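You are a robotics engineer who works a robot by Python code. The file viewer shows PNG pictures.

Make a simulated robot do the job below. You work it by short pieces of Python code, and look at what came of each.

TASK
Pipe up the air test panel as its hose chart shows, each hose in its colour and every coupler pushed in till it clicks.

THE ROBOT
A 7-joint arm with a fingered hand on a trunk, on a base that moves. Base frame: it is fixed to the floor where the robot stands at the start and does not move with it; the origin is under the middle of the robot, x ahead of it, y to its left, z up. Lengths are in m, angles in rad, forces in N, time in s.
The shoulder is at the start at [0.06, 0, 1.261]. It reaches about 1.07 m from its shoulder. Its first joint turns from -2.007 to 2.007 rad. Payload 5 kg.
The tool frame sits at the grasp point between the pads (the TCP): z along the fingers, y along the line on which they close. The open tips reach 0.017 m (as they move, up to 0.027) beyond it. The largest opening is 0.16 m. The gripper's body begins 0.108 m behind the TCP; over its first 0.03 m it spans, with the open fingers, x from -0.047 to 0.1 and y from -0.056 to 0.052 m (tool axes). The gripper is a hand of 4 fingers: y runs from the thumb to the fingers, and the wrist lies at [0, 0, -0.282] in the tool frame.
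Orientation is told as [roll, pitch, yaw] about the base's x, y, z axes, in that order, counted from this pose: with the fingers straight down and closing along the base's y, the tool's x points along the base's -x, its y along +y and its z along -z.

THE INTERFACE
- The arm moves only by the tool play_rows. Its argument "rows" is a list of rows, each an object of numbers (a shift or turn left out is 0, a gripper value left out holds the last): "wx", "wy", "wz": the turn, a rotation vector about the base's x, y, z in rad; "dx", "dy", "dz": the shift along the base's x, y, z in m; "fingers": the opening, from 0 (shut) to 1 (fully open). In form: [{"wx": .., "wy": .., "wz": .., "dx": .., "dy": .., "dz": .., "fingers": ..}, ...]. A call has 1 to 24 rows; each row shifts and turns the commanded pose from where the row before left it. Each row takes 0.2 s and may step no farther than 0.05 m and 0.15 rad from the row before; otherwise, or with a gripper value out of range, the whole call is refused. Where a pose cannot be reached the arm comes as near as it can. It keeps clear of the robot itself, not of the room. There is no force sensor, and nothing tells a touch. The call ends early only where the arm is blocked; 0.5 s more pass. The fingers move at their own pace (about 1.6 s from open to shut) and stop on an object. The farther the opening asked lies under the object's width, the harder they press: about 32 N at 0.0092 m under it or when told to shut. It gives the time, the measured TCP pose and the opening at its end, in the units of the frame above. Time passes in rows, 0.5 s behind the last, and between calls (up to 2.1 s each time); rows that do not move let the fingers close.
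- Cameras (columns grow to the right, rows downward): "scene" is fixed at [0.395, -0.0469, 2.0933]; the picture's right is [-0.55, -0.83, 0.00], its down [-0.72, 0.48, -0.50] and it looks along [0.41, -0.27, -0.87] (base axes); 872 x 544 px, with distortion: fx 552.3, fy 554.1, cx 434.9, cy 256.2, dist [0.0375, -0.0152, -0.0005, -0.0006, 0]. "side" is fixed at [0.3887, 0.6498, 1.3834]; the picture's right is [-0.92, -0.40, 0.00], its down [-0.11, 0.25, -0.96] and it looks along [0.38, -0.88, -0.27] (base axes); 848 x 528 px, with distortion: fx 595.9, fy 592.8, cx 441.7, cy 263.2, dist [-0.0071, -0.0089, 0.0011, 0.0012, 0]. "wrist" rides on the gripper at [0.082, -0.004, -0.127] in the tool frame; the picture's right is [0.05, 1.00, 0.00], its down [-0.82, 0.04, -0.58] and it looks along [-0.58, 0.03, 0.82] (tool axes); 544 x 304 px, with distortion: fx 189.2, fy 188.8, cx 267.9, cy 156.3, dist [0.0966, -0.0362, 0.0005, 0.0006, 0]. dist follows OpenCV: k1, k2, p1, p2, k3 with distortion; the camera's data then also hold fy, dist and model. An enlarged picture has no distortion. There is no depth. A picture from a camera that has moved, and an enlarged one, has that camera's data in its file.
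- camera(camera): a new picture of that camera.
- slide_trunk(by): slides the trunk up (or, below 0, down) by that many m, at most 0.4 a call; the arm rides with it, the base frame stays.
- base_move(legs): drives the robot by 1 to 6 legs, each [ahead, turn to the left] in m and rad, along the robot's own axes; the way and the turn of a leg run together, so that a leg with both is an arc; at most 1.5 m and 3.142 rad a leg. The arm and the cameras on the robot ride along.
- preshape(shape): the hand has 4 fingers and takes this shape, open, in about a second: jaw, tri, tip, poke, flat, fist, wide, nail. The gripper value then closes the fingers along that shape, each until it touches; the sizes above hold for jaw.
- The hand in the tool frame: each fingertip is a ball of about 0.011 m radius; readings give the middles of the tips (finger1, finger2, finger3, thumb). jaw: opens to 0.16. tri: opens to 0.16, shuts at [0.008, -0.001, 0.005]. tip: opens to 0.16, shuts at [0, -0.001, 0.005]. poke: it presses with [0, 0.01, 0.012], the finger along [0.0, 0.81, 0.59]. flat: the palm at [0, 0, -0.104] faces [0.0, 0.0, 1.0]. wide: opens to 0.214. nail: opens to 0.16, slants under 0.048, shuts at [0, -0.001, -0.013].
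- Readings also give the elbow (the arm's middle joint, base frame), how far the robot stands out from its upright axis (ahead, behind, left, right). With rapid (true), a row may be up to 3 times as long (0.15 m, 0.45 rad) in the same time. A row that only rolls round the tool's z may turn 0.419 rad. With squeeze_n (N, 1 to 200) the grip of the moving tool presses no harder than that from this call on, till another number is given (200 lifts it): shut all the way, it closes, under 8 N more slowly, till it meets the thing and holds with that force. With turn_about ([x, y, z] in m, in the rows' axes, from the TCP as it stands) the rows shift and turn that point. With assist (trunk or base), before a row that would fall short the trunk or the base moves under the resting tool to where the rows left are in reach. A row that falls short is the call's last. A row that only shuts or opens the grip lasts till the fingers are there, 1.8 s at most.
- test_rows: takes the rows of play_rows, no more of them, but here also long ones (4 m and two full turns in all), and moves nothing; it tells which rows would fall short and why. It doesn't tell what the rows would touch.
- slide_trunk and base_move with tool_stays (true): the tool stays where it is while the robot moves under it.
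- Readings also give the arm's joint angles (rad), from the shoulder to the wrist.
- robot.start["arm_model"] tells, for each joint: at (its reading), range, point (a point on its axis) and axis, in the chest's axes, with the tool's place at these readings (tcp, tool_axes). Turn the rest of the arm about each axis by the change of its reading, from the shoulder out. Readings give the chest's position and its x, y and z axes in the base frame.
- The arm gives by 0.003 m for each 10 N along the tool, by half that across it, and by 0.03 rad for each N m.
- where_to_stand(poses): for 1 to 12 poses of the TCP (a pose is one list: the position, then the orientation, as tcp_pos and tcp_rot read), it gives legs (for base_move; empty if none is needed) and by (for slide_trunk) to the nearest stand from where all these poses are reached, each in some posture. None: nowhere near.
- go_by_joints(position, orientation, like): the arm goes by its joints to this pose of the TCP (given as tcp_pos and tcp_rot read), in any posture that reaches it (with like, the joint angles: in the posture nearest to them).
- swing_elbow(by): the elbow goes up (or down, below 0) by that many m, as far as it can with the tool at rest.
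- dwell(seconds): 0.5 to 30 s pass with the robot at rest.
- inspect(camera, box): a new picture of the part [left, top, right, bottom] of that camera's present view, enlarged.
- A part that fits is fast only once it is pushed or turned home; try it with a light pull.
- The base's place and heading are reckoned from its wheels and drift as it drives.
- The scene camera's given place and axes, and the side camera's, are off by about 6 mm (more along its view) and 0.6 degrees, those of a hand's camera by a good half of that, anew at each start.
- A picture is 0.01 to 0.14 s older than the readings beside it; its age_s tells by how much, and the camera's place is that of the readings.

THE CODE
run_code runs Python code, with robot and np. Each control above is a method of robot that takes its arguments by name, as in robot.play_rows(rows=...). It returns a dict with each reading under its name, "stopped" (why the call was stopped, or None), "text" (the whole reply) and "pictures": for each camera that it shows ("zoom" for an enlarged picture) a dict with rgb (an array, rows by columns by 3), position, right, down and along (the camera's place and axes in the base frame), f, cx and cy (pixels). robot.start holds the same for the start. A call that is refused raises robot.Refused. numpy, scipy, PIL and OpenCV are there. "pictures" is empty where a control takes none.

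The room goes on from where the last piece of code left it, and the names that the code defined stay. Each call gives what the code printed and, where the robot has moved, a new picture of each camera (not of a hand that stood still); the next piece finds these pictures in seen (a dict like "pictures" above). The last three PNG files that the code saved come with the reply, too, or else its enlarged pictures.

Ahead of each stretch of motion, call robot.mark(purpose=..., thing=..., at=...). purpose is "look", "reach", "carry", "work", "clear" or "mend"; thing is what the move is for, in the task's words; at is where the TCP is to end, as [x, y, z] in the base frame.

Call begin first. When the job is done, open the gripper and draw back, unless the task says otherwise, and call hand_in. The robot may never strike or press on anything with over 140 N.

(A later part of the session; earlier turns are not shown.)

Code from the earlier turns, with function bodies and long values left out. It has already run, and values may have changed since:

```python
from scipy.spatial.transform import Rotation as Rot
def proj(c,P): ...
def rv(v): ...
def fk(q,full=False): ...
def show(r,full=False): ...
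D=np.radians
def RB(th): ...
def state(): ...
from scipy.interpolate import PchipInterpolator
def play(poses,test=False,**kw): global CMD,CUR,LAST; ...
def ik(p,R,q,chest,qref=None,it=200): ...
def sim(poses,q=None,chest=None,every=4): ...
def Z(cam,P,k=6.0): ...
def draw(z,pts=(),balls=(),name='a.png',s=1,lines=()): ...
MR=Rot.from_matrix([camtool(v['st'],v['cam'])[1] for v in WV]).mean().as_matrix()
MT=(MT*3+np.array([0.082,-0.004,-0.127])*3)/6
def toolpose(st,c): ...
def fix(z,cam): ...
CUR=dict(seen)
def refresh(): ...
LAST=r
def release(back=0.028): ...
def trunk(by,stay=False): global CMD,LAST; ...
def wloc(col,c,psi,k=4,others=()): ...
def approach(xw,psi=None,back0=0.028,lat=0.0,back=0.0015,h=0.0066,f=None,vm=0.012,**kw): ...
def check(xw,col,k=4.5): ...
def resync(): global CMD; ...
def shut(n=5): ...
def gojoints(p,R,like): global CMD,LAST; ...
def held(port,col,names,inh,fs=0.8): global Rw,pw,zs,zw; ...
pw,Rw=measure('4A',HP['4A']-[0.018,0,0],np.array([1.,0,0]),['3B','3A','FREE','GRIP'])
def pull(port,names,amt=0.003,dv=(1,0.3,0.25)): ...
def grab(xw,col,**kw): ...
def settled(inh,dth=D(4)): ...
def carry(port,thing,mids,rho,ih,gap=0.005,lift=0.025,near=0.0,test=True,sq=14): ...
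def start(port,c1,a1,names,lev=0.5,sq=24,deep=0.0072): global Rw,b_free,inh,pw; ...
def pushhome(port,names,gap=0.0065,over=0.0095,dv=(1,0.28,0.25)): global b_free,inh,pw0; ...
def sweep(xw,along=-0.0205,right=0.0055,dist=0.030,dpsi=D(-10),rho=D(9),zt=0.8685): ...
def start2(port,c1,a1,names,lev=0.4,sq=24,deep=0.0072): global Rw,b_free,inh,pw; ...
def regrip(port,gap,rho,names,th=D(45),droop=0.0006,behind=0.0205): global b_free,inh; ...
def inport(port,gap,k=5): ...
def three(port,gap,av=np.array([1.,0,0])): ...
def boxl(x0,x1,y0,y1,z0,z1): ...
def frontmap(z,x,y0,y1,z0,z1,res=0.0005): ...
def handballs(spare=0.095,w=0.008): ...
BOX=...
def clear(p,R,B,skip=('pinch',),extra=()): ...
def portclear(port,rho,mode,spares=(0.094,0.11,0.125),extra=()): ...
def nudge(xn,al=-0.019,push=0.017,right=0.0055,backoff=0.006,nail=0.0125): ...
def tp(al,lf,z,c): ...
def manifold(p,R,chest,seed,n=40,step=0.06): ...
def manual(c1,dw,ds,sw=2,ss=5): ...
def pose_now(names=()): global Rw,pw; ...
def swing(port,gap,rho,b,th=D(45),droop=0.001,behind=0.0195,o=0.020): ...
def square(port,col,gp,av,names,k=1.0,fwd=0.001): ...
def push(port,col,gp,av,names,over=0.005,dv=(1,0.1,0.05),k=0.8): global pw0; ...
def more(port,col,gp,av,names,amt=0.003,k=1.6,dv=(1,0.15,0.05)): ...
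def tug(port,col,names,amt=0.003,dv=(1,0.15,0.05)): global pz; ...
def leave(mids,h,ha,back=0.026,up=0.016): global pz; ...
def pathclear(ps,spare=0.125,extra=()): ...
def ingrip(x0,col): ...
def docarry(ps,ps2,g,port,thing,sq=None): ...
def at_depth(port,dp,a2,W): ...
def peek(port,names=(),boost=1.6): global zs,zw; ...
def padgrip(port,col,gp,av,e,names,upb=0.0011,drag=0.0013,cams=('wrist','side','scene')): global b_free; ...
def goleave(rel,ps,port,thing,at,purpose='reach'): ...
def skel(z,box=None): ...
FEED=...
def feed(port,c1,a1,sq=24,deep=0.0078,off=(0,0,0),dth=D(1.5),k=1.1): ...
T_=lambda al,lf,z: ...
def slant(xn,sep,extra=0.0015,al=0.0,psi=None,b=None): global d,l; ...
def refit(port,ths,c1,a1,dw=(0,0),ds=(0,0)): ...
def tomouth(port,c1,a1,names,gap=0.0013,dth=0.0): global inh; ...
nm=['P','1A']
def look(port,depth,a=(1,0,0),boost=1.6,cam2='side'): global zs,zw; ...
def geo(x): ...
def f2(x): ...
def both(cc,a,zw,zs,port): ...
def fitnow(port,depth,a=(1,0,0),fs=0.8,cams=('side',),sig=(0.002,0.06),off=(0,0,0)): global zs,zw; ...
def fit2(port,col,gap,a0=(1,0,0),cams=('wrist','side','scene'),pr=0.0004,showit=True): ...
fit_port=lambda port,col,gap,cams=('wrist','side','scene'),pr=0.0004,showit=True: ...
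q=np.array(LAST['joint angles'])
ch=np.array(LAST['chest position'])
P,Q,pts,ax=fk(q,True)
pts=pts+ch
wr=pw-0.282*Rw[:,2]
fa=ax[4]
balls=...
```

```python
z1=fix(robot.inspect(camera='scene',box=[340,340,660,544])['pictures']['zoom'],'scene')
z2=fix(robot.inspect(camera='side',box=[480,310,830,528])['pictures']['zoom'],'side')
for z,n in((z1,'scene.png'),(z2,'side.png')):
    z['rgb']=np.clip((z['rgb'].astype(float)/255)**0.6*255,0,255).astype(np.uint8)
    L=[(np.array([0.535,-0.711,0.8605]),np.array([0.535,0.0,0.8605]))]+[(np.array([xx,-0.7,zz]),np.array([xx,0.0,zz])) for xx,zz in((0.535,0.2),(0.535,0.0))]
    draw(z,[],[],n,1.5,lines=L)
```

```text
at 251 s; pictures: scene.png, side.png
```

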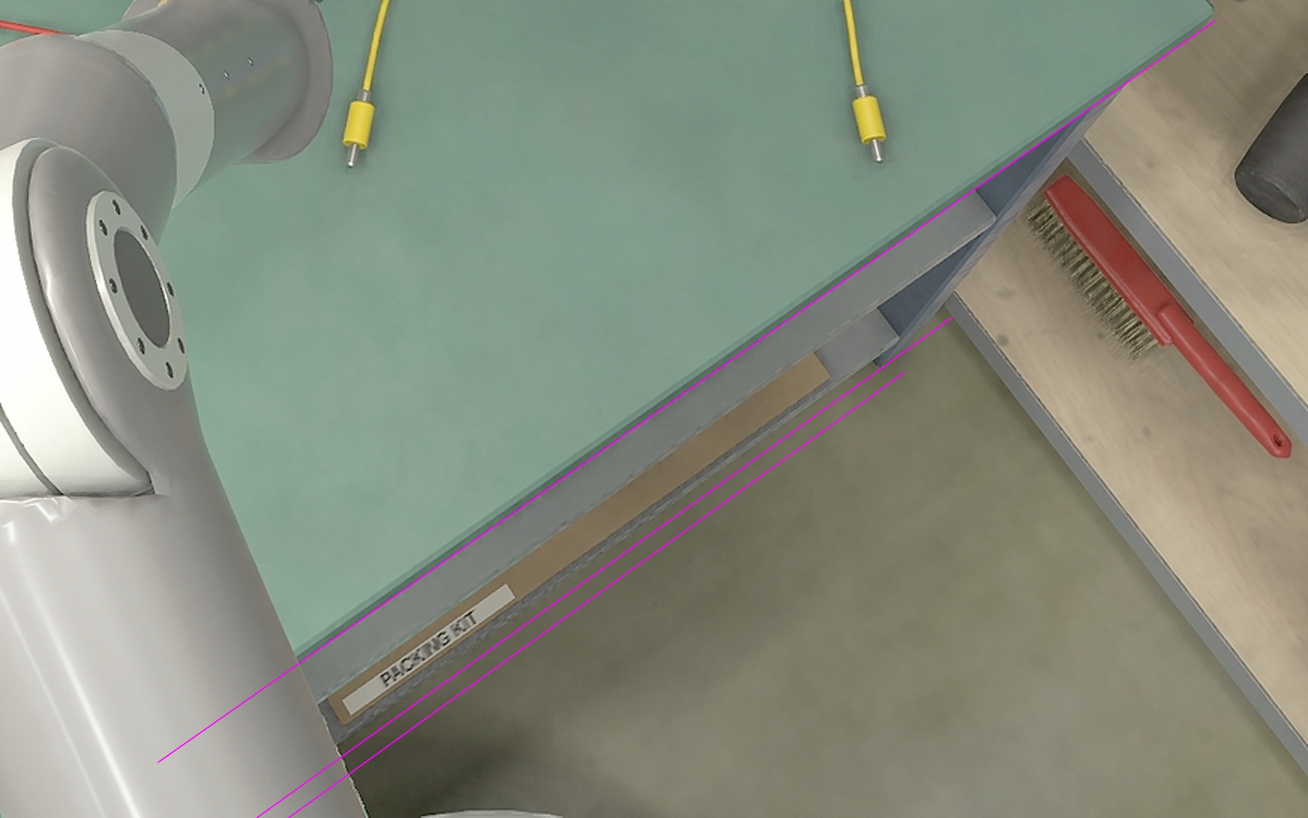

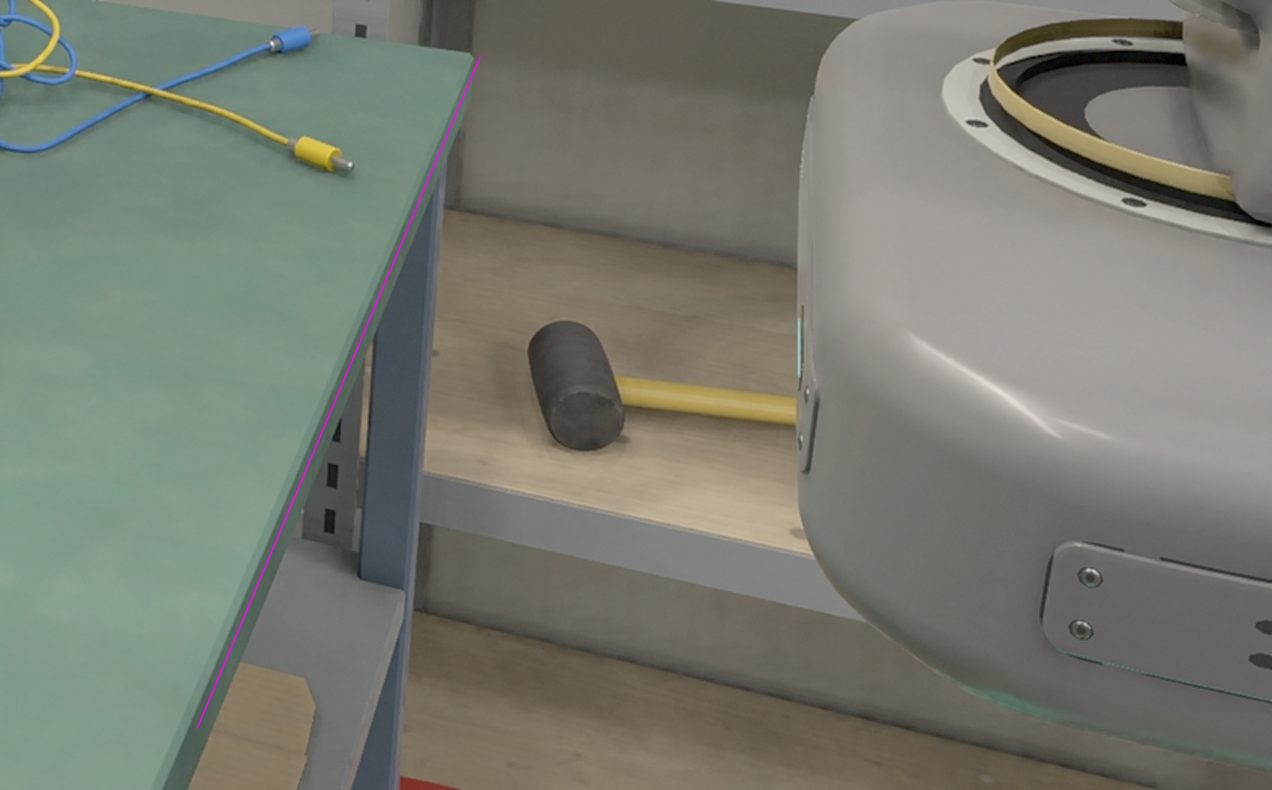

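```python
def ray(z,uv):
    d=z['along']+z['right']*(uv[0]-z['cx'])/z['f']+z['down']*(uv[1]-z['cy'])/z['f'];return z['position'],d/np.linalg.norm(d)
def tri2(obs):
    A=np.zeros((3,3));bb=np.zeros(3)
    for z,uv in obs:
        o,d=ray(z,uv);M=np.eye(3)-np.outer(d,d);A+=M;bb+=M@o
    return np.linalg.solve(A,bb)
print('upper shelf corner',tri2([(z1,np.array([993,218])/1.5),(z2,np.array([403,590])/1.5)]))
for uv,zz in(((880,365),0.0),((897,340),0.12),((897,340),0.16)):
    o,d=ray(z1,np.array(uv)/1.5);print(zz,o+d*(zz-o[2])/d[2])
def Rh(psi,th,phi): return rv([0,0,psi])@RB(th)@rv([0,0,phi])
def hb2(ty=0.045,tz=0.017,thumb=None):
    B=[]
    for i,sx in enumerate((0.03,0,-0.03)):
        base=np.array([sx,0.040,-0.104]);tip=np.array([sx,ty,tz])
        for t in np.linspace(0,1,10): B.append(('f%d'%(i+1),base+t*(tip-base),0.011 if t>0.85 else 0.0135 if t>0.5 else 0.016))
    if thumb is None: thumb=np.array([0,-0.03,-0.06])
    for t in np.linspace(0,1,8): B.append(('th',np.array([0,-0.038,-0.108])*(1-t)+t*np.array(thumb),0.013 if t>0.8 else 0.018))
    B+=[('cam',MT-0.010*MR[2],0.0155),('stalk',np.array([0.06,0,-0.137]),0.012),('box',np.array([-0.057,0,-0.14]),0.016),('palm',np.array([0,0,-0.135]),0.054)]
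    B+=[('neck',np.array([0,0,-z_]),0.031) for z_ in(0.18,0.195,0.21,0.225)]+[('wr',np.array([0,0,-0.25]),0.042),('wr',np.array([0,0,-0.282]),0.05)]
    return B
BOX2={'board':(0.9875,1.002,-0.7,-0.1,0.875,1.6),'post':(1.0,1.03,-0.14,-0.107,0.86,1.6),'sup':(0.948,0.99,-0.166,-0.107,1.05,1.16),'term':BOX['term'],'wall':BOX['wall'],'bench':BOX['bench'],'plate':(1.03,1.109,-0.141,-0.111,0.86,0.866),'bolt':(1.08,1.094,-0.133,-0.119,0.86,0.873)}
FD=np.vstack([np.linspace(FEED[i],FEED[i+1],6) for i in range(len(FEED)-1)])
def clr2(p,R,B,sh,full=False,skipb=('f3',)):
    P=p+np.array([b[1] for b in B])@R.T;r=np.array([b[2] for b in B]);nmz=[b[0] for b in B]
    wr=p-0.282*R[:,2];u=(sh-wr)/np.linalg.norm(sh-wr)
    P=np.vstack([P]+[wr+u*t for t in(0.04,0.08,0.12,0.16,0.2)]);r=np.r_[r,[0.042]*5];nmz=nmz+['fore']*5;out={}
    for n,b in BOX2.items():
        lo=np.array(b[0::2]);hi=np.array(b[1::2]);q=np.maximum(lo-P,P-hi);d=np.linalg.norm(np.maximum(q,0),axis=1)+np.minimum(q.max(1),0)-r
        if n=='bench': d=np.where([x in skipb for x in nmz],1,d+0.006)
        if n=='plate': d=d+0.004
        i=d.argmin();out[n]=(d[i],nmz[i])
    d=np.linalg.norm(P[:,None]-FD[None],axis=2).min(1)-r-0.004;i=d.argmin();out['feed']=(d[i],nmz[i])
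    return out if full else min(v[0] for v in out.values())
from scipy.optimize import minimize
def opt(shx,tipxy,B,tipt,x0=(-68,66,0),reach=0.772):
    def pose(x): R=Rh(*D(np.array(x)));return np.array([*tipxy,0.8715])-R@np.array(tipt),R
    def f(x):
        p,R=pose(x);wr=p-0.282*R[:,2];sh=np.array([shx,0,wr[2]+0.02])
        c=min(clr2(p+[0,s,0],R,B,sh) for s in(0,0.02,0.04,0.06))
        return -c+3*max(0,np.linalg.norm(wr-sh)-reach)
    best=min((minimize(f,np.array(x0)+dx,method='Nelder-Mead',options=dict(xatol=0.2,fatol=1e-4,initial_simplex=np.array(x0)+dx+np.vstack([np.zeros(3),np.eye(3)*6]))) for dx in([0,0,0],[0,0,25],[0,0,-25])),key=lambda s:s.fun)
    p,R=pose(best.x);wr=p-0.282*R[:,2];o=clr2(p,R,B,np.array([shx,0,wr[2]+0.02]),True)
    print(shx,tipxy,np.round(best.x),'min %.1f'%(-best.fun*1000),'wr',wr.round(3),{k:(round(v[0]*1000),v[1]) for k,v in o.items() if v[0]<0.025})
for shx in(0.25,0.28,0.30):
    opt(shx,(1.122,-0.275),hb2(),(-0.03,0.045,0.017))
    opt(shx,(1.122,-0.275),hb2(0.011,0.006,(0,-0.013,0.004)),(-0.03,0.011,0.006))
    opt(shx,(1.122,-0.275),hb2(0.028,0.013,(0,-0.03,0.011)),(-0.03,0.028,0.013))
```

```text
upper shelf corner [ 0.5536 -0.6776  0.4722]
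0.0 [ 0.5515 -0.6862  0.    ]
0.12 [ 0.5512 -0.6752  0.12  ]
0.16 [ 0.5481 -0.6624  0.16  ]
0.25 (1.122, -0.275) [-57.  66. -31.] min 6.7 wr [ 1.016 -0.018  0.994] {'board': (24, 'wr'), 'post': (7, 'box'), 'wall': (10, 'f1'), 'bench': (22, 'box'), 'plate': (14, 'box'), 'bolt': (8, 'palm'), 'feed': (7, 'th')}
0.25 (1.122, -0.275) [-63.  74. -37.] min 0.8 wr [ 1.021 -0.021  0.969] {'board': (19, 'wr'), 'post': (1, 'neck'), 'wall': (9, 'f1'), 'bench': (14, 'th'), 'plate': (8, 'box'), 'bolt': (3, 'palm'), 'feed': (8, 'cam')}
0.25 (1.122, -0.275) [-65.  74.  19.] min -2.7 wr [ 1.021 -0.021  0.991] {'board': (18, 'wr'), 'post': (-2, 'neck'), 'wall': (-1, 'th'), 'plate': (21, 'box'), 'bolt': (10, 'box'), 'feed': (16, 'th')}
0.28 (1.122, -0.275) [-69.  75.  36.] min 6.8 wr [ 1.039 -0.011  0.997] {'post': (7, 'palm'), 'wall': (24, 'th'), 'feed': (8, 'th')}
0.28 (1.122, -0.275) [-73.  71.  12.] min 7.2 wr [ 1.051 -0.023  0.996] {'post': (9, 'palm'), 'wall': (23, 'th'), 'plate': (18, 'box'), 'bolt': (7, 'box'), 'feed': (12, 'th')}
0.28 (1.122, -0.275) [-72.  63.  39.] min 5.9 wr [ 1.05 -0.04  1.04] {'board': (20, 'fore'), 'post': (7, 'wr'), 'wall': (12, 'th'), 'feed': (6, 'palm')}
0.3 (1.122, -0.275) [-69.  75.  36.] min 6.7 wr [ 1.039 -0.012  0.999] {'post': (7, 'palm'), 'wall': (24, 'th'), 'feed': (8, 'th')}
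0.3 (1.122, -0.275) [-76.  64.  24.] min 9.4 wr [ 1.062 -0.037  1.026] {'board': (25, 'fore'), 'post': (14, 'palm'), 'feed': (12, 'palm')}
0.3 (1.122, -0.275) [-74.  72.  36.] min 5.3 wr [ 1.052 -0.017  1.002] {'post': (8, 'palm'), 'wall': (13, 'th'), 'feed': (13, 'th')}
at 251 s; pictures: none, as the robot has not moved
```

```python
h=np.array([0.975,0.065,1.09]);ha=D(np.array([-32,60,0.0]))
rel,ps=leave([([0.87,-0.22,1.0],[-3,48,24]),([0.89,-0.05,1.07],[-16,55,6])],h,ha)
print(len(ps));b=np.array([0.002,0.0015,0.002])
print([(round(c_[0]*1000),c_[1],c_[2]) for c_ in[clear(P-b,Q,handballs(0.123),extra=('2A','2B')) for P,Q,f in rel+ps]])
q=sim(ps)
# poses in the channel, after trunk and base
ch=np.array([0.237,0,1.107])
for ty,tx,an in((0.0,1.10,(-45,62,-5)),(-0.1,1.125,(-62,66,-10)),(-0.18,1.128,(-70,68,-10)),(-0.275,1.122,(-73,70,-10))):
    R=Rh(*D(np.array(an,float)));p=np.array([tx,ty,0.8715])-R@np.array([-0.03,0.011,0.006])
    q,e=ik(p,R,q,ch);print(ty,q.round(2),round(e,4),(p-0.282*R[:,2]).round(3),np.linalg.norm(p-0.282*R[:,2]-ch-[0.06,0,0]).round(3))
```

```text
13
[(2, 'f1', 'shut'), (4, 'f1', 'shut'), (22, 'f1', 'shut'), (49, 'f1', 'pawl'), (64, 'f1', 'pawl'), (68, 'f1', 'lift'), (71, 'f1', 'lift'), (74, 'f1', 'lift'), (76, 'f1', 'lift'), (72, 'f1', 'sup'), (58, 'f1', 'sup'), (55, 'f1', 'sup'), (60, 'f1', 'sup'), (64, 'f1', 'sup')]
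0 [ 0.04  0.95 -0.37  1.86  0.27 -0.63  1.23] 0.0 elbow [ 0.59 -0.03  1.44] wrist [ 0.73 -0.17  1.1 ]
4 [ 0.06  0.6  -0.2   2.19  0.23 -0.63  1.43] 0.0 elbow [ 0.5  -0.02  1.55] wrist [ 0.66 -0.1   1.19]
8 [-0.39  0.53 -0.25  2.15  0.97 -0.62  1.36] 0.0 elbow [0.47 0.08 1.56] wrist [0.69 0.07 1.23]
12 [-0.6   0.73 -0.31  1.78  1.71 -0.72  1.01] 0.0 elbow [0.49 0.15 1.51] wrist [0.77 0.19 1.23]
0.0 [-0.43  1.05 -0.27  1.29  2.07 -0.87  0.71] 0.0 [0.939 0.18  1.032] 0.671
-0.1 [-0.28  1.27 -0.24  0.86  2.35 -1.19  0.55] 0.0 [1.021 0.13  1.014] 0.741
-0.18 [-0.16  1.41 -0.24  0.6   2.44 -1.32  0.5 ] 0.0 [1.055 0.067 1.005] 0.768
-0.275 [-0.05  1.45 -0.27  0.54  2.41 -1.27  0.46] 0.0 [ 1.061 -0.021  0.996] 0.772
at 251 s; pictures: none, as the robot has not moved
```

```python
goleave(rel,ps,'1B','blue hose lying behind the panel',[1.122,-0.275,0.90])
trunk(-0.14)
r=robot.base_move(legs=[[0.043,0.0]]);LAST=r;show(r);print(r['text'])
r=robot.preshape(shape='jaw');LAST=r;show(r)
CMD=state();refresh()
```

```text
t 255.2 stop None tcp [0.9747 0.0646 1.0891] rot [0.003 1.046 2.583] w 0.0222
 tips [[0.0296, 0.1237, -0.0145], [0.0002, 0.0213, -0.012], [-0.0301, 0.1247, -0.0154], [-0.0004, -0.0239, -0.0145]]
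 q [-0.578, 0.719, -0.281, 1.782, 1.709, -0.733, 1.005] elbow [0.4931, 0.1487, 1.5144] chest [0.1915, -0.0012, 1.2442]
cmd-meas [0.8935 0.8557 1.2128] [-32.177   59.92     0.1062]
t 257.5 stop None tcp [0.9733 0.0656 0.9492] rot [0.001 1.047 2.586] w 0.0222
 tips [[0.0296, 0.1237, -0.0145], [0.0002, 0.0213, -0.012], [-0.0301, 0.1247, -0.0154], [-0.0004, -0.0239, -0.0145]]
 q [-0.586, 0.723, -0.291, 1.785, 1.702, -0.726, 1.016] elbow [0.4968, 0.1465, 1.3735] chest [0.1915, -0.0, 1.1079]
t 258.8 stop None tcp [1.015  0.0654 0.9485] rot [0.001 1.047 2.586] w 0.0222
 tips [[0.0296, 0.1237, -0.0145], [0.0002, 0.0213, -0.012], [-0.0301, 0.1247, -0.0154], [-0.0004, -0.0239, -0.0145]]
 q [-0.585, 0.723, -0.291, 1.785, 1.702, -0.726, 1.016] elbow [0.5363, 0.1511, 1.3711] chest [0.2328, 0.0004, 1.1072]
time: 258.8
tcp_pos: [1.015, 0.0654, 0.9485]
tcp_rot: [0.001, 1.047, 2.586]
width: 0.0222
shape: nail
fingertips: [[0.0296, 0.1237, -0.0145], [0.0002, 0.0213, -0.012], [-0.0301, 0.1247, -0.0154], [-0.0004, -0.0239, -0.0145]]
joint angles: [-0.585, 0.723, -0.291, 1.785, 1.702, -0.726, 1.016]
elbow: [0.5363, 0.1511, 1.3711]
trunk travel left (down, up): [-0.716, 0.274]
robot x, y, heading: [0.2332, 0.0007, 0.003]
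stands out: [0.815, 0.302, 0.345, 0.345]
chest position: [0.2328, 0.0004, 1.1072]
chest axes: [[1.0, 0.0026, 0.0001], [-0.0026, 1.0, -0.0001], [-0.0001, 0.0001, 1.0]]
t 259.7 stop None tcp [1.0151 0.0653 0.9482] rot [0.001 1.047 2.586] w 0.1594
 tips [[0.0297, 0.0915, 0.0062], [-0.0003, 0.087, 0.0071], [-0.0304, 0.0911, 0.006], [0.0003, -0.0879, 0.0068]]
 q [-0.585, 0.723, -0.291, 1.785, 1.7, -0.724, 1.016] elbow [0.5363, 0.1511, 1.3711] chest [0.2329, 0.0004, 1.1072]
at 260 s; pictures: scene, wrist, side
```

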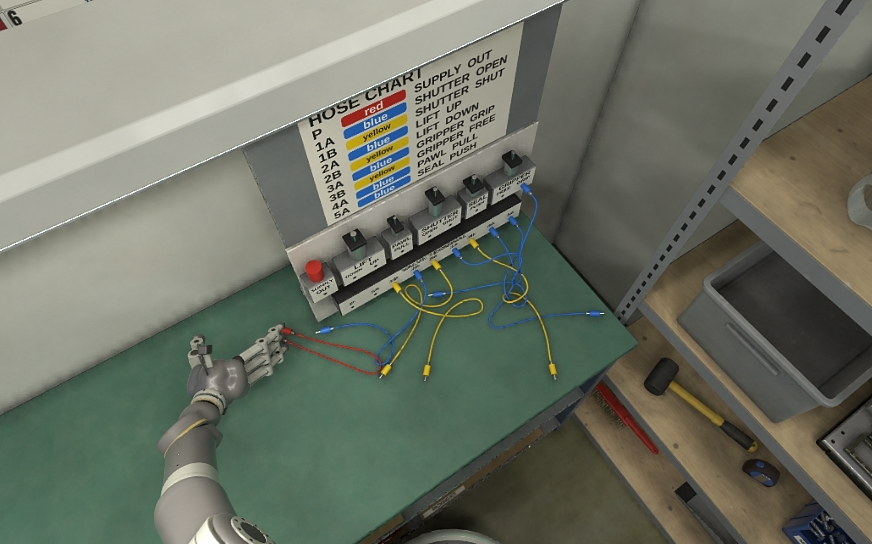

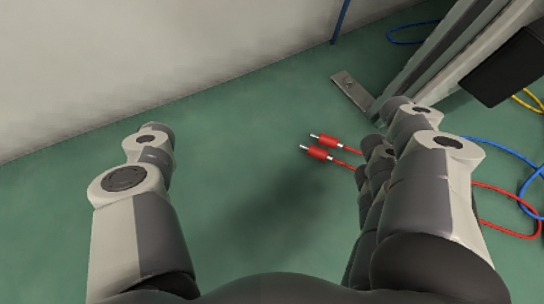

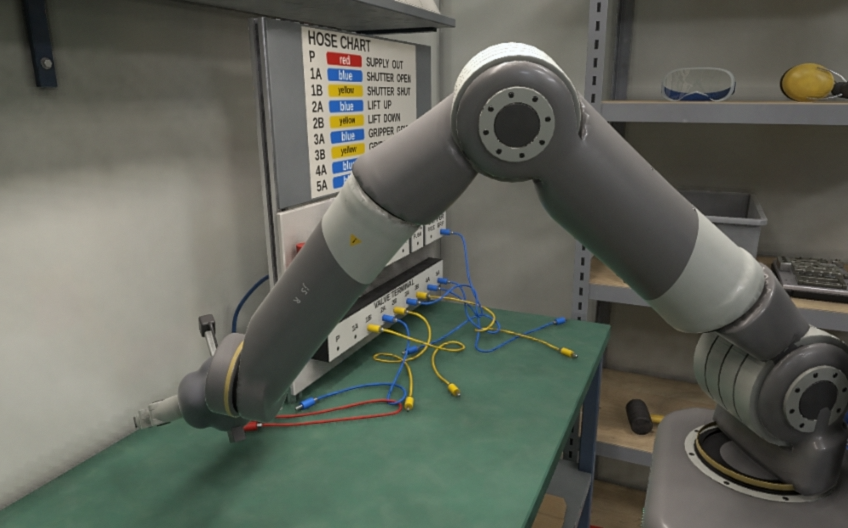

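```python
def boxlines(b):
    lo=np.array(b[0::2]);hi=np.array(b[1::2]);L=[]
    C=np.array([[x_,y_,z_] for x_ in(lo[0],hi[0]) for y_ in(lo[1],hi[1]) for z_ in(lo[2],hi[2])])
    for i in range(8):
        for j in range(i):
            if (C[i]!=C[j]).sum()==1: L.append((C[i],C[j]))
    return L
ML=boxlines((1.0,1.03,-0.14,-0.107,0.8605,1.0))+boxlines(BOX2['plate'])+[(FEED[i],FEED[i+1]) for i in range(6)]+[(np.array([1.18,-0.4,0.8605]),np.array([1.18,-0.05,0.8605]))]
z=Z('wrist',np.array([1.10,-0.17,0.88]),3.0);zraw=dict(z)
z['rgb']=np.clip((z['rgb'].astype(float)/255)**0.7*255*1.1,0,255).astype(np.uint8)
draw(z,[np.array([1.125,-0.258,0.8625])],[],'a.png',2.5,lines=ML)
```

```text
at 260 s; pictures: a.png
```

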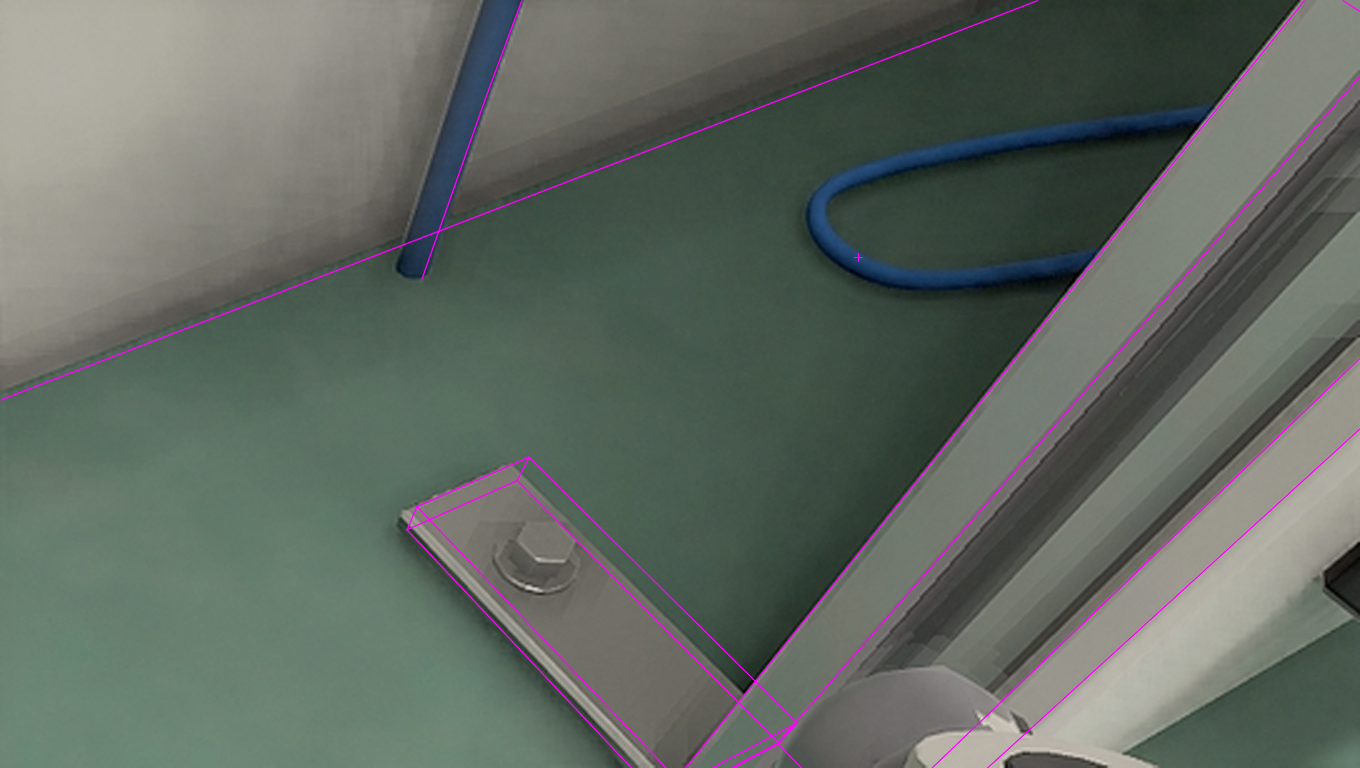

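```python
def onz(z,uv,zz=0.8625,s=1.0):
    o,d=ray(z,(np.array(uv,float)+0.5)/s-0.5);return o+d*(zz-o[2])/d[2]
LP=np.array([onz(z,uv,s=2.5) for uv in((1200,117),(1050,135),(920,160),(840,186),(816,214),(830,247),(880,273),(940,281),(1020,272),(1090,262))]);print(LP[:,:2])
print('feed foot',onz(z,(410,270),0.8605,2.5),'plate',onz(z,(400,512),0.864,2.5),onz(z,(513,464),0.864,2.5),'wall',onz(z,(200,313),0.8605,2.5),onz(z,(900,45),0.8605,2.5))
TIP=np.array([-0.03,0.011,0.006])
def tpose(tip,an): R=Rh(*D(np.array(an,float)));return np.array(tip,float)-R@TIP,R
def rpath(way,vmax=0.045,wmax=0.14,ease=(2,3),f=None):
    X=np.array([[*p,*an] for p,an in way],float)
    dl=np.maximum(np.linalg.norm(np.diff(X[:,:3],axis=0),axis=1)/vmax,D(np.linalg.norm(np.diff(X[:,3:],axis=0),axis=1))/wmax)
    t=np.r_[0,np.cumsum(np.maximum(dl,1e-3)**0.75)];sp=PchipInterpolator(t,X);u=np.linspace(0,t[-1],300);Y=sp(u)
    PR=[tpose(y[:3],y[3:]) for y in Y];Rs=Rot.from_matrix([x[1] for x in PR]);Ps=np.array([x[0] for x in PR])
    c=np.maximum(np.linalg.norm(np.diff(Ps,axis=0),axis=1)/vmax,(Rs[1:]*Rs[:-1].inv()).magnitude()/wmax);s=np.r_[0,np.cumsum(c+1e-9)];n=1
    while True:
        i=np.arange(n);v=np.minimum(1,np.minimum((i+1)/(ease[0]+1),(n-i)/(ease[1]+1)))
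        if v.sum()>=s[-1]: break
        n+=1
    Zz=sp(np.interp(np.cumsum(v)/v.sum()*s[-1],s,u));return [(*tpose(y[:3],y[3:]),f) for y in Zz]
def tnow():
    p,R=CMD;zt=R[:,2];psi=np.arctan2(zt[1],zt[0]);th=np.arccos(-zt[2]);M=(rv([0,0,psi])@RB(th)).T@R
    return p+R@TIP,np.degrees([psi,th,np.arctan2(M[1,0],M[0,0])])
print(tnow())
ps=rpath([tnow(),([1.105,-0.035,0.905],(-54,66,-8))],vmax=0.022,wmax=0.07,f=0.0)
print(len(ps));sim(ps)
sh=np.array(LAST['chest position'])+[0.06,0,0]
print([round(clr2(P,Q,hb2(0.05,0.01,(0,-0.05,0.01)),sh)*1000) for P,Q,f in ps])
```

```text
[[ 1.1231 -0.3792]
 [ 1.136  -0.3372]
 [ 1.1441 -0.2991]
 [ 1.146  -0.2734]
 [ 1.1411 -0.2603]
 [ 1.1308 -0.2546]
 [ 1.1185 -0.2586]
 [ 1.1099 -0.2695]
 [ 1.1032 -0.2894]
 [ 1.0978 -0.3078]]
feed foot [ 1.1721 -0.1619  0.8605] plate [ 1.1107 -0.1089  0.864 ] [ 1.1103 -0.1389  0.864 ] wall [ 1.1826 -0.11    0.8605] [ 1.1825 -0.3342  0.8605]
(array([1.001 , 0.0611, 0.9192]), array([-31.8993,  59.9887,  -0.0331]))
10
0 [-0.58  0.74 -0.29  1.76  1.72 -0.73  1.  ] 0.0 elbow [0.54 0.15 1.37] wrist [0.81 0.19 1.09]
4 [-0.5   0.9  -0.28  1.49  1.98 -0.87  0.81] 0.0 elbow [0.59 0.15 1.32] wrist [0.89 0.19 1.07]
8 [-0.4   1.09 -0.25  1.16  2.2  -1.06  0.65] 0.0 elbow [0.63 0.13 1.25] wrist [0.96 0.18 1.05]
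9 [-0.39  1.1  -0.25  1.13  2.21 -1.08  0.64] 0.0 elbow [0.63 0.13 1.25] wrist [0.97 0.18 1.05]
[75, 73, 70, 68, 56, 41, 25, 14, 6, 3]
at 260 s; pictures: none, as the robot has not moved
```

```python
robot.mark(purpose='reach',thing='blue hose lying behind the panel',at=[1.135,-0.28,0.90])
r=play(ps,squeeze_n=8);show(r);refresh()
pw,Rw=toolpose(LAST,CUR['wrist']);print('cmd-meas',(CMD[0]-pw)*1000)
T=np.array(LAST['fingertips']);B=hb2(0.011,0.006,(0,-0.013,0.004))
for cam in('side','scene'):
    z=Z(cam,pw-0.08*Rw[:,2],3.2 if cam=='side' else 4.2)
    z['rgb']=np.clip((z['rgb'].astype(float)-5)*1.3,0,255).astype(np.uint8)
    draw(z,[],[(pw+Rw@t,0.011) for t in T]+[(pw+Rw@b_[1],b_[2]) for b_ in B if b_[0] in('cam','box','palm','stalk')],cam+'.png',1.6)
```

```text
t 262.2 stop None tcp [ 1.1211 -0.0305  0.9333] rot [0.302 1.135 2.526] w 0.1022
 tips [[0.0302, 0.0624, 0.0071], [-0.0004, 0.0603, 0.0057], [-0.0297, 0.055, 0.0056], [-0.0004, -0.0667, 0.0051]]
 q [-0.382, 1.103, -0.241, 1.122, 2.217, -1.089, 0.642] elbow [0.6337, 0.1293, 1.247] chest [0.2329, 0.0004, 1.1072]
cmd-meas [-0.3995  0.6838 -0.2879]
at 265 s; pictures: scene, wrist, side, side.png, scene.png
```

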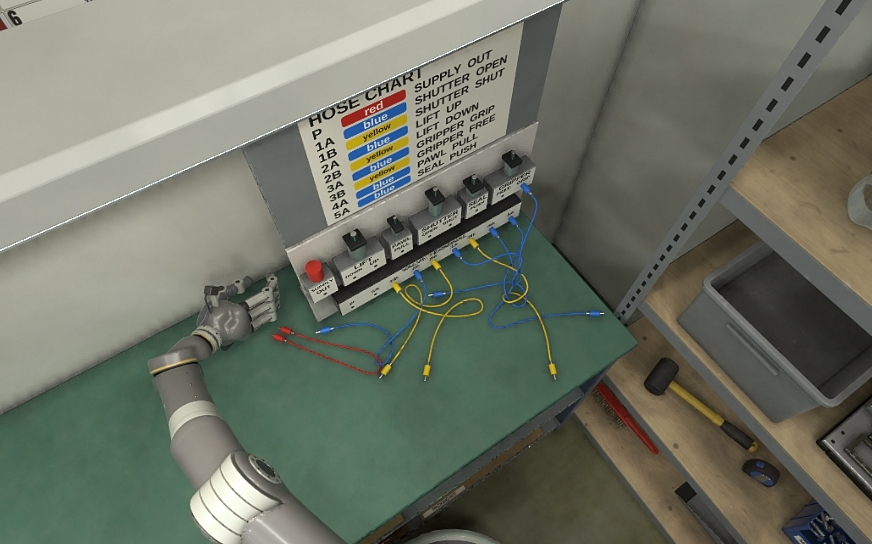

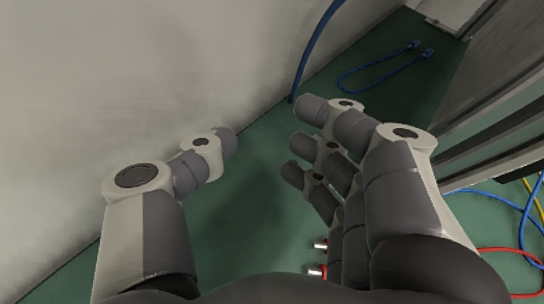

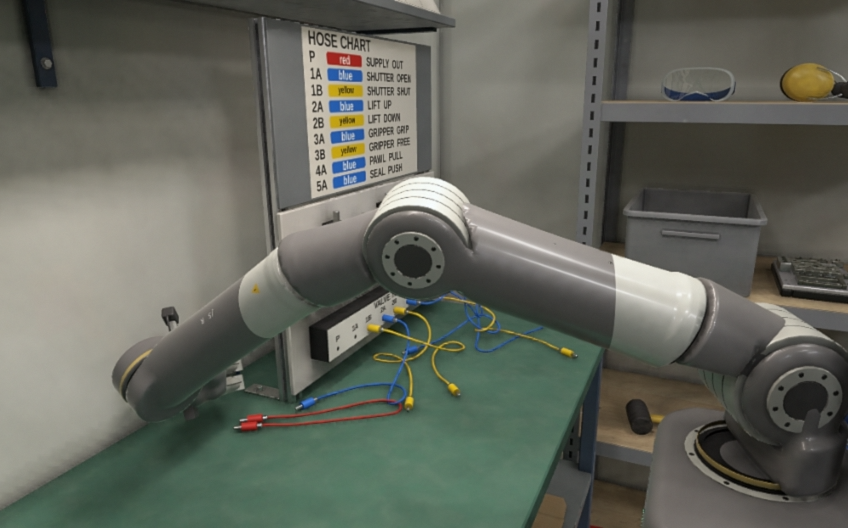

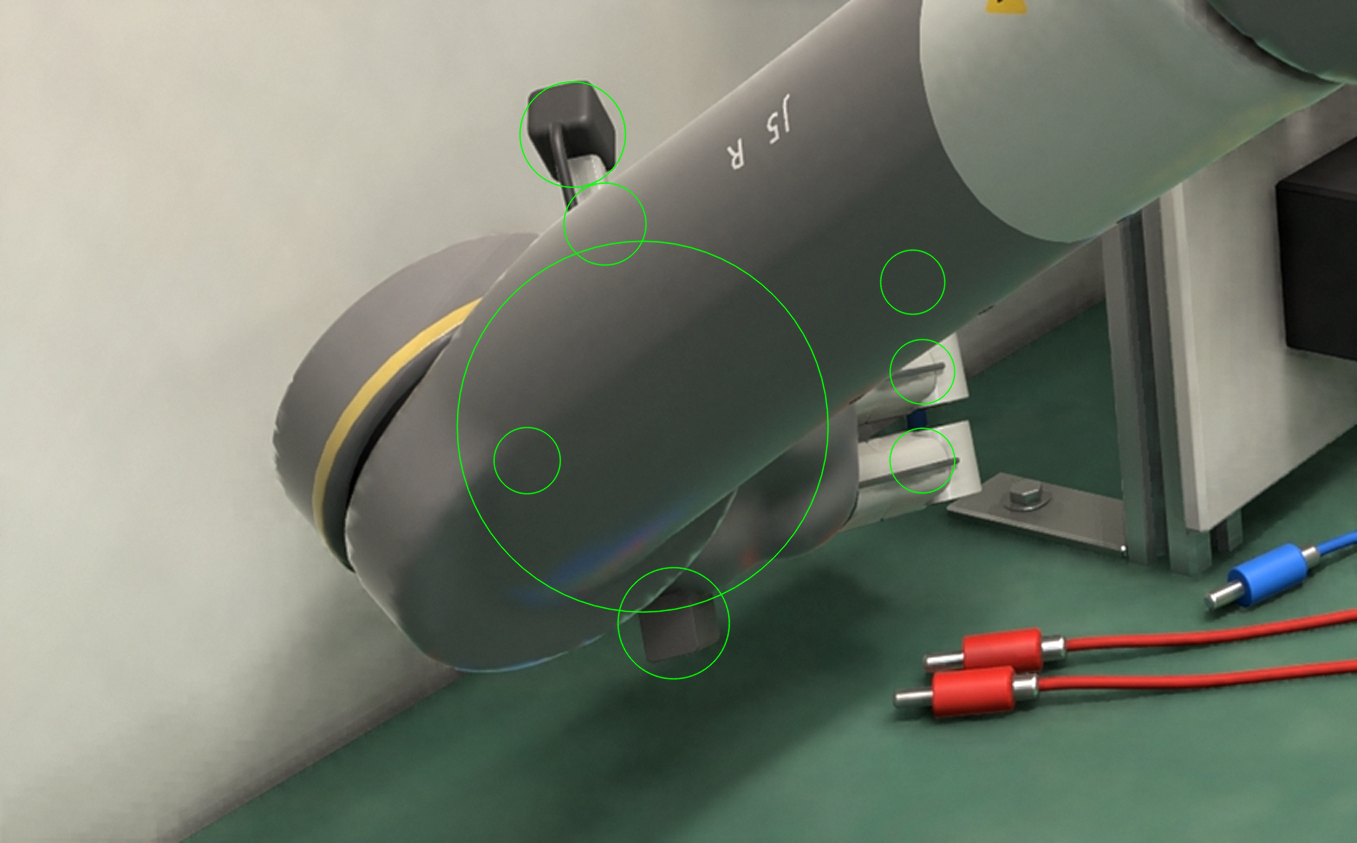

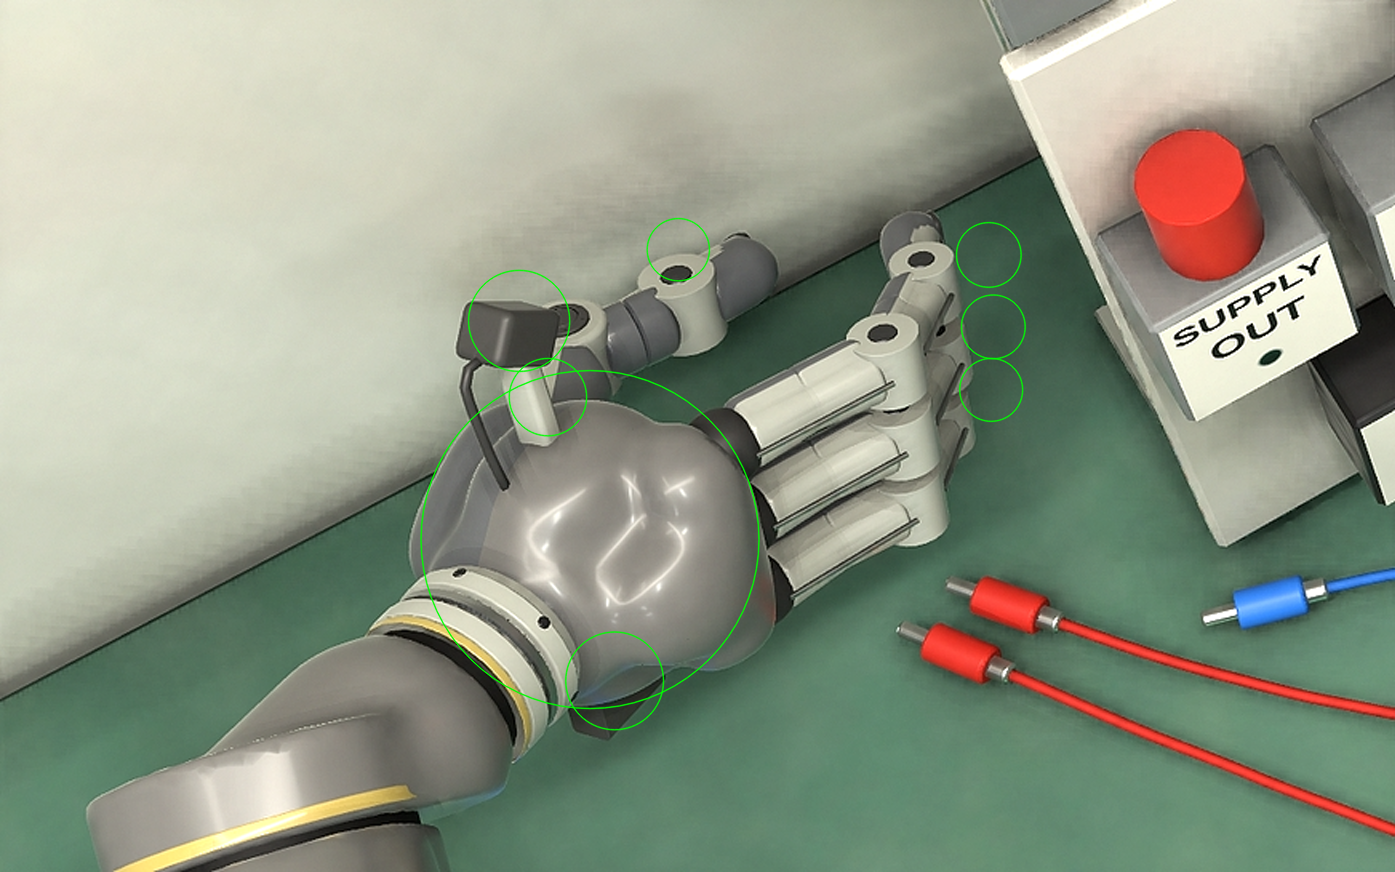

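```python
print((pw+T@Rw.T))
r=robot.camera(camera='wrist');print([k for k in r]);print(r.get('fingertips'),r.get('width'))
r=play([(CMD[0],CMD[1],0.0)],squeeze_n=12);show(r);refresh()
pw,Rw=toolpose(LAST,CUR['wrist']);T=np.array(LAST['fingertips'])
z=Z('scene',pw-0.06*Rw[:,2],5);zsc=z
z['rgb']=np.clip((z['rgb'].astype(float)-5)*1.3,0,255).astype(np.uint8)
draw(z,[],[(pw+Rw@t,0.011) for t in T],'scene.png',1.6)
zw=Z('wrist',pw+Rw@np.array([0,0,-0.02]),1.6);zw['rgb']=np.clip((zw['rgb'].astype(float)/255)**0.7*255*1.1,0,255).astype(np.uint8)
draw(zw,[],[(pw+Rw@t,0.011) for t in T],'a.png',2.5)
```

```text
[[ 1.0871 -0.0832  0.9658]
 [ 1.0774 -0.0734  0.9384]
 [ 1.0714 -0.0628  0.9112]
 [ 1.1752  0.0062  0.9227]]
['stopped', 'text', 'taken', 'pictures']
None None
t 266.5 stop None tcp [ 1.1213 -0.0302  0.9333] rot [0.302 1.13  2.527] w 0.0001
 tips [[0.0301, 0.0063, 0.0076], [-0.0003, 0.0072, 0.0076], [-0.0305, 0.0067, 0.0059], [-0.0004, -0.0129, 0.0047]]
 q [-0.382, 1.103, -0.239, 1.121, 2.217, -1.091, 0.641] elbow [0.6341, 0.1313, 1.247] chest [0.233, 0.0004, 1.1072]
at 266 s; pictures: scene, wrist, side, scene.png, a.png
```

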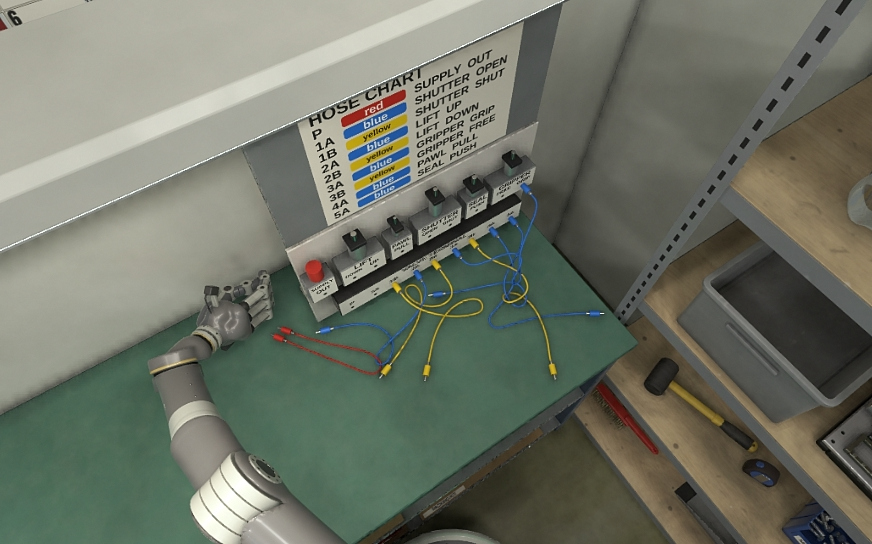

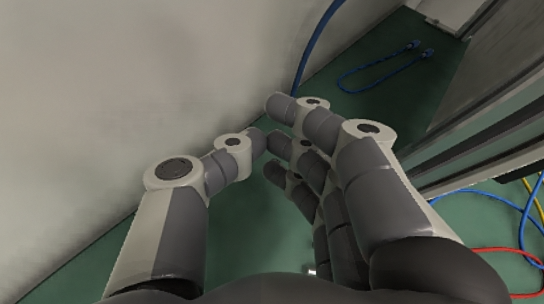

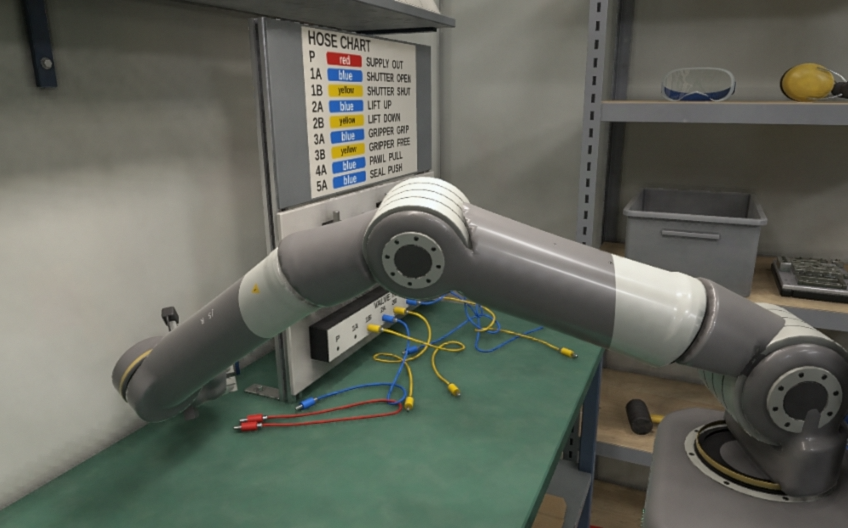

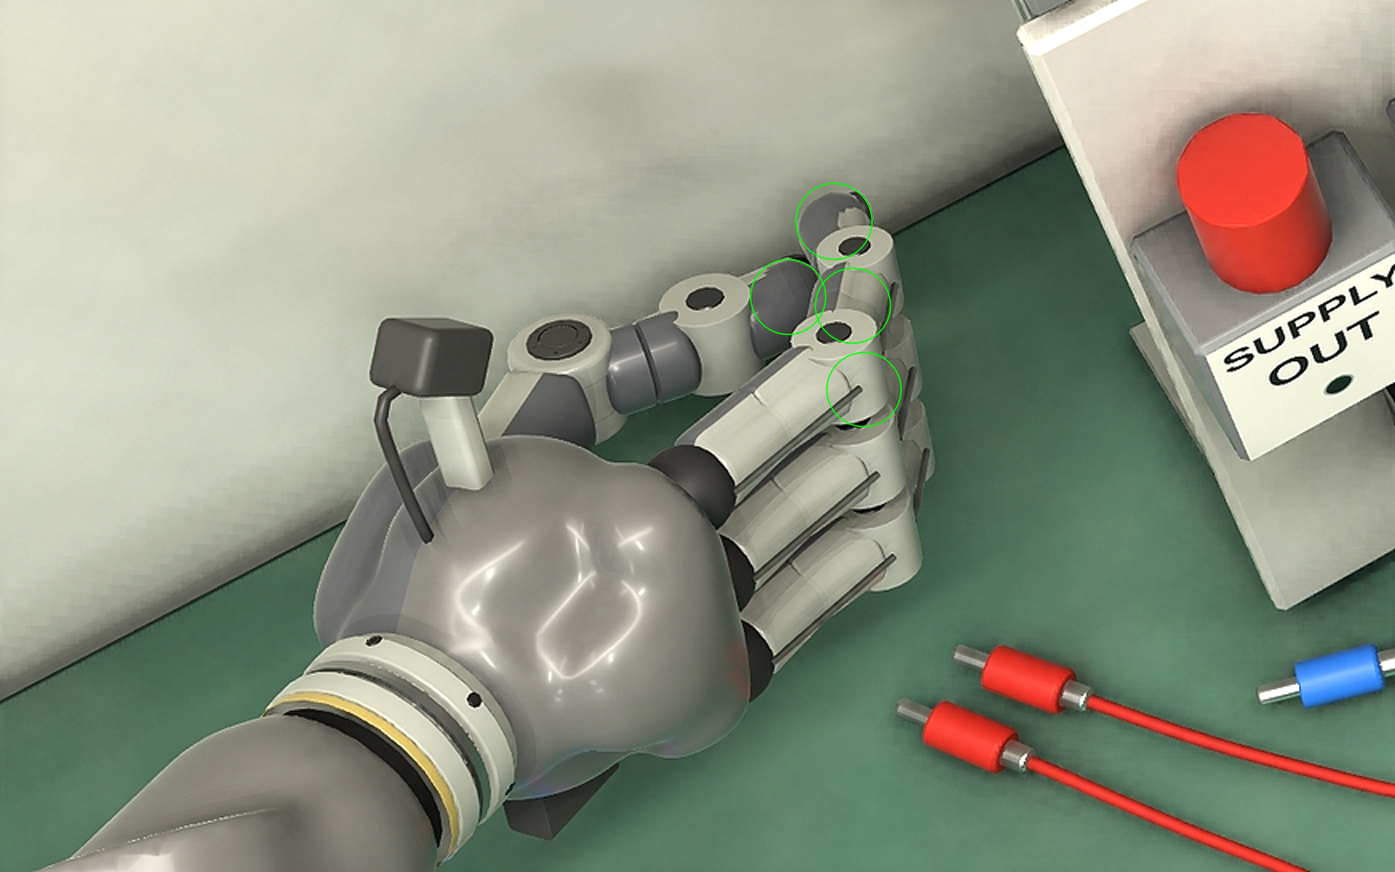

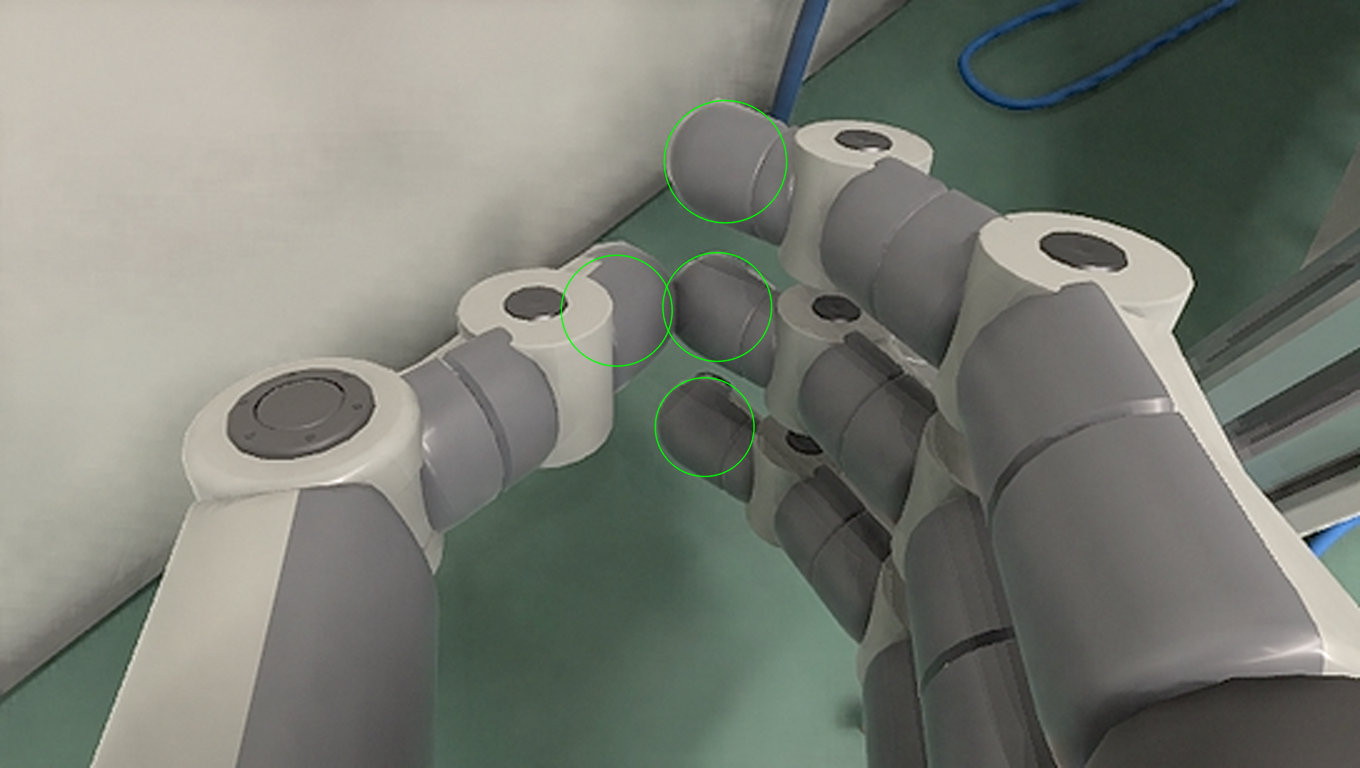

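```python
for n,us,uw in(('DIP',(854,246),(864,140)),('PIP',(834,331),(1084,252)),('tIP',(705,298),(536,302)),('tMP',(558,339),(301,412))):
    P=tri2([(zsc,(np.array(us)+.5)/1.6-.5),(zw,(np.array(uw)+.5)/2.5-.5)]);print(n,Rw.T@(P-pw)*1000,proj(zsc,P)[0]*1.6)
def onplane(z,uv,s,xt):
    o,d=ray(z,(np.array(uv,float)+.5)/s-.5);o=Rw.T@(o-pw);d=Rw.T@d;return (o+d*(xt-o[0])/d[0])*1000
print('f1 base',onplane(zsc,(690,487),1.6,0.03),'box',onplane(zsc,(552,838),1.6,-0.066),onplane(zsc,(512,828),1.6,-0.066),'thenar',onplane(zsc,(314,610),1.6,0.0),onplane(zsc,(345,520),1.6,0.0))
print('radii DIP',np.linalg.norm(onplane(zw,(796,143),2.5,0.0415)-onplane(zw,(932,150),2.5,0.0415))/2,'PIP',np.linalg.norm(onplane(zw,(981,235),2.5,0.043)-onplane(zw,(1193,280),2.5,0.043))/2,'tMP',np.linalg.norm(onplane(zw,(184,445),2.5,0.015)-onplane(zw,(420,410),2.5,0.015))/2)
```

```text
DIP [ 40.2616  26.4299 -10.4566] [852.605  241.9494]
PIP [ 41.0502  44.5721 -47.1229] [833.5784 327.6506]
tIP [ 12.1911 -24.5214 -16.2214] [703.8121 294.0099]
tMP [ 14.089  -49.9784 -49.1751] [557.2435 335.3017]
f1 base [  30.       38.4921 -108.2065] box [ -66.        7.8593 -155.5357] [ -66.       -4.6679 -156.045 ] thenar [   0.      -50.6396 -157.6683] [   0.      -67.0719 -124.1692]
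radii DIP 10.23480333390078 PIP 10.945125005789423 tMP 13.75138244258236
at 266 s; pictures: none, as the robot has not moved
```

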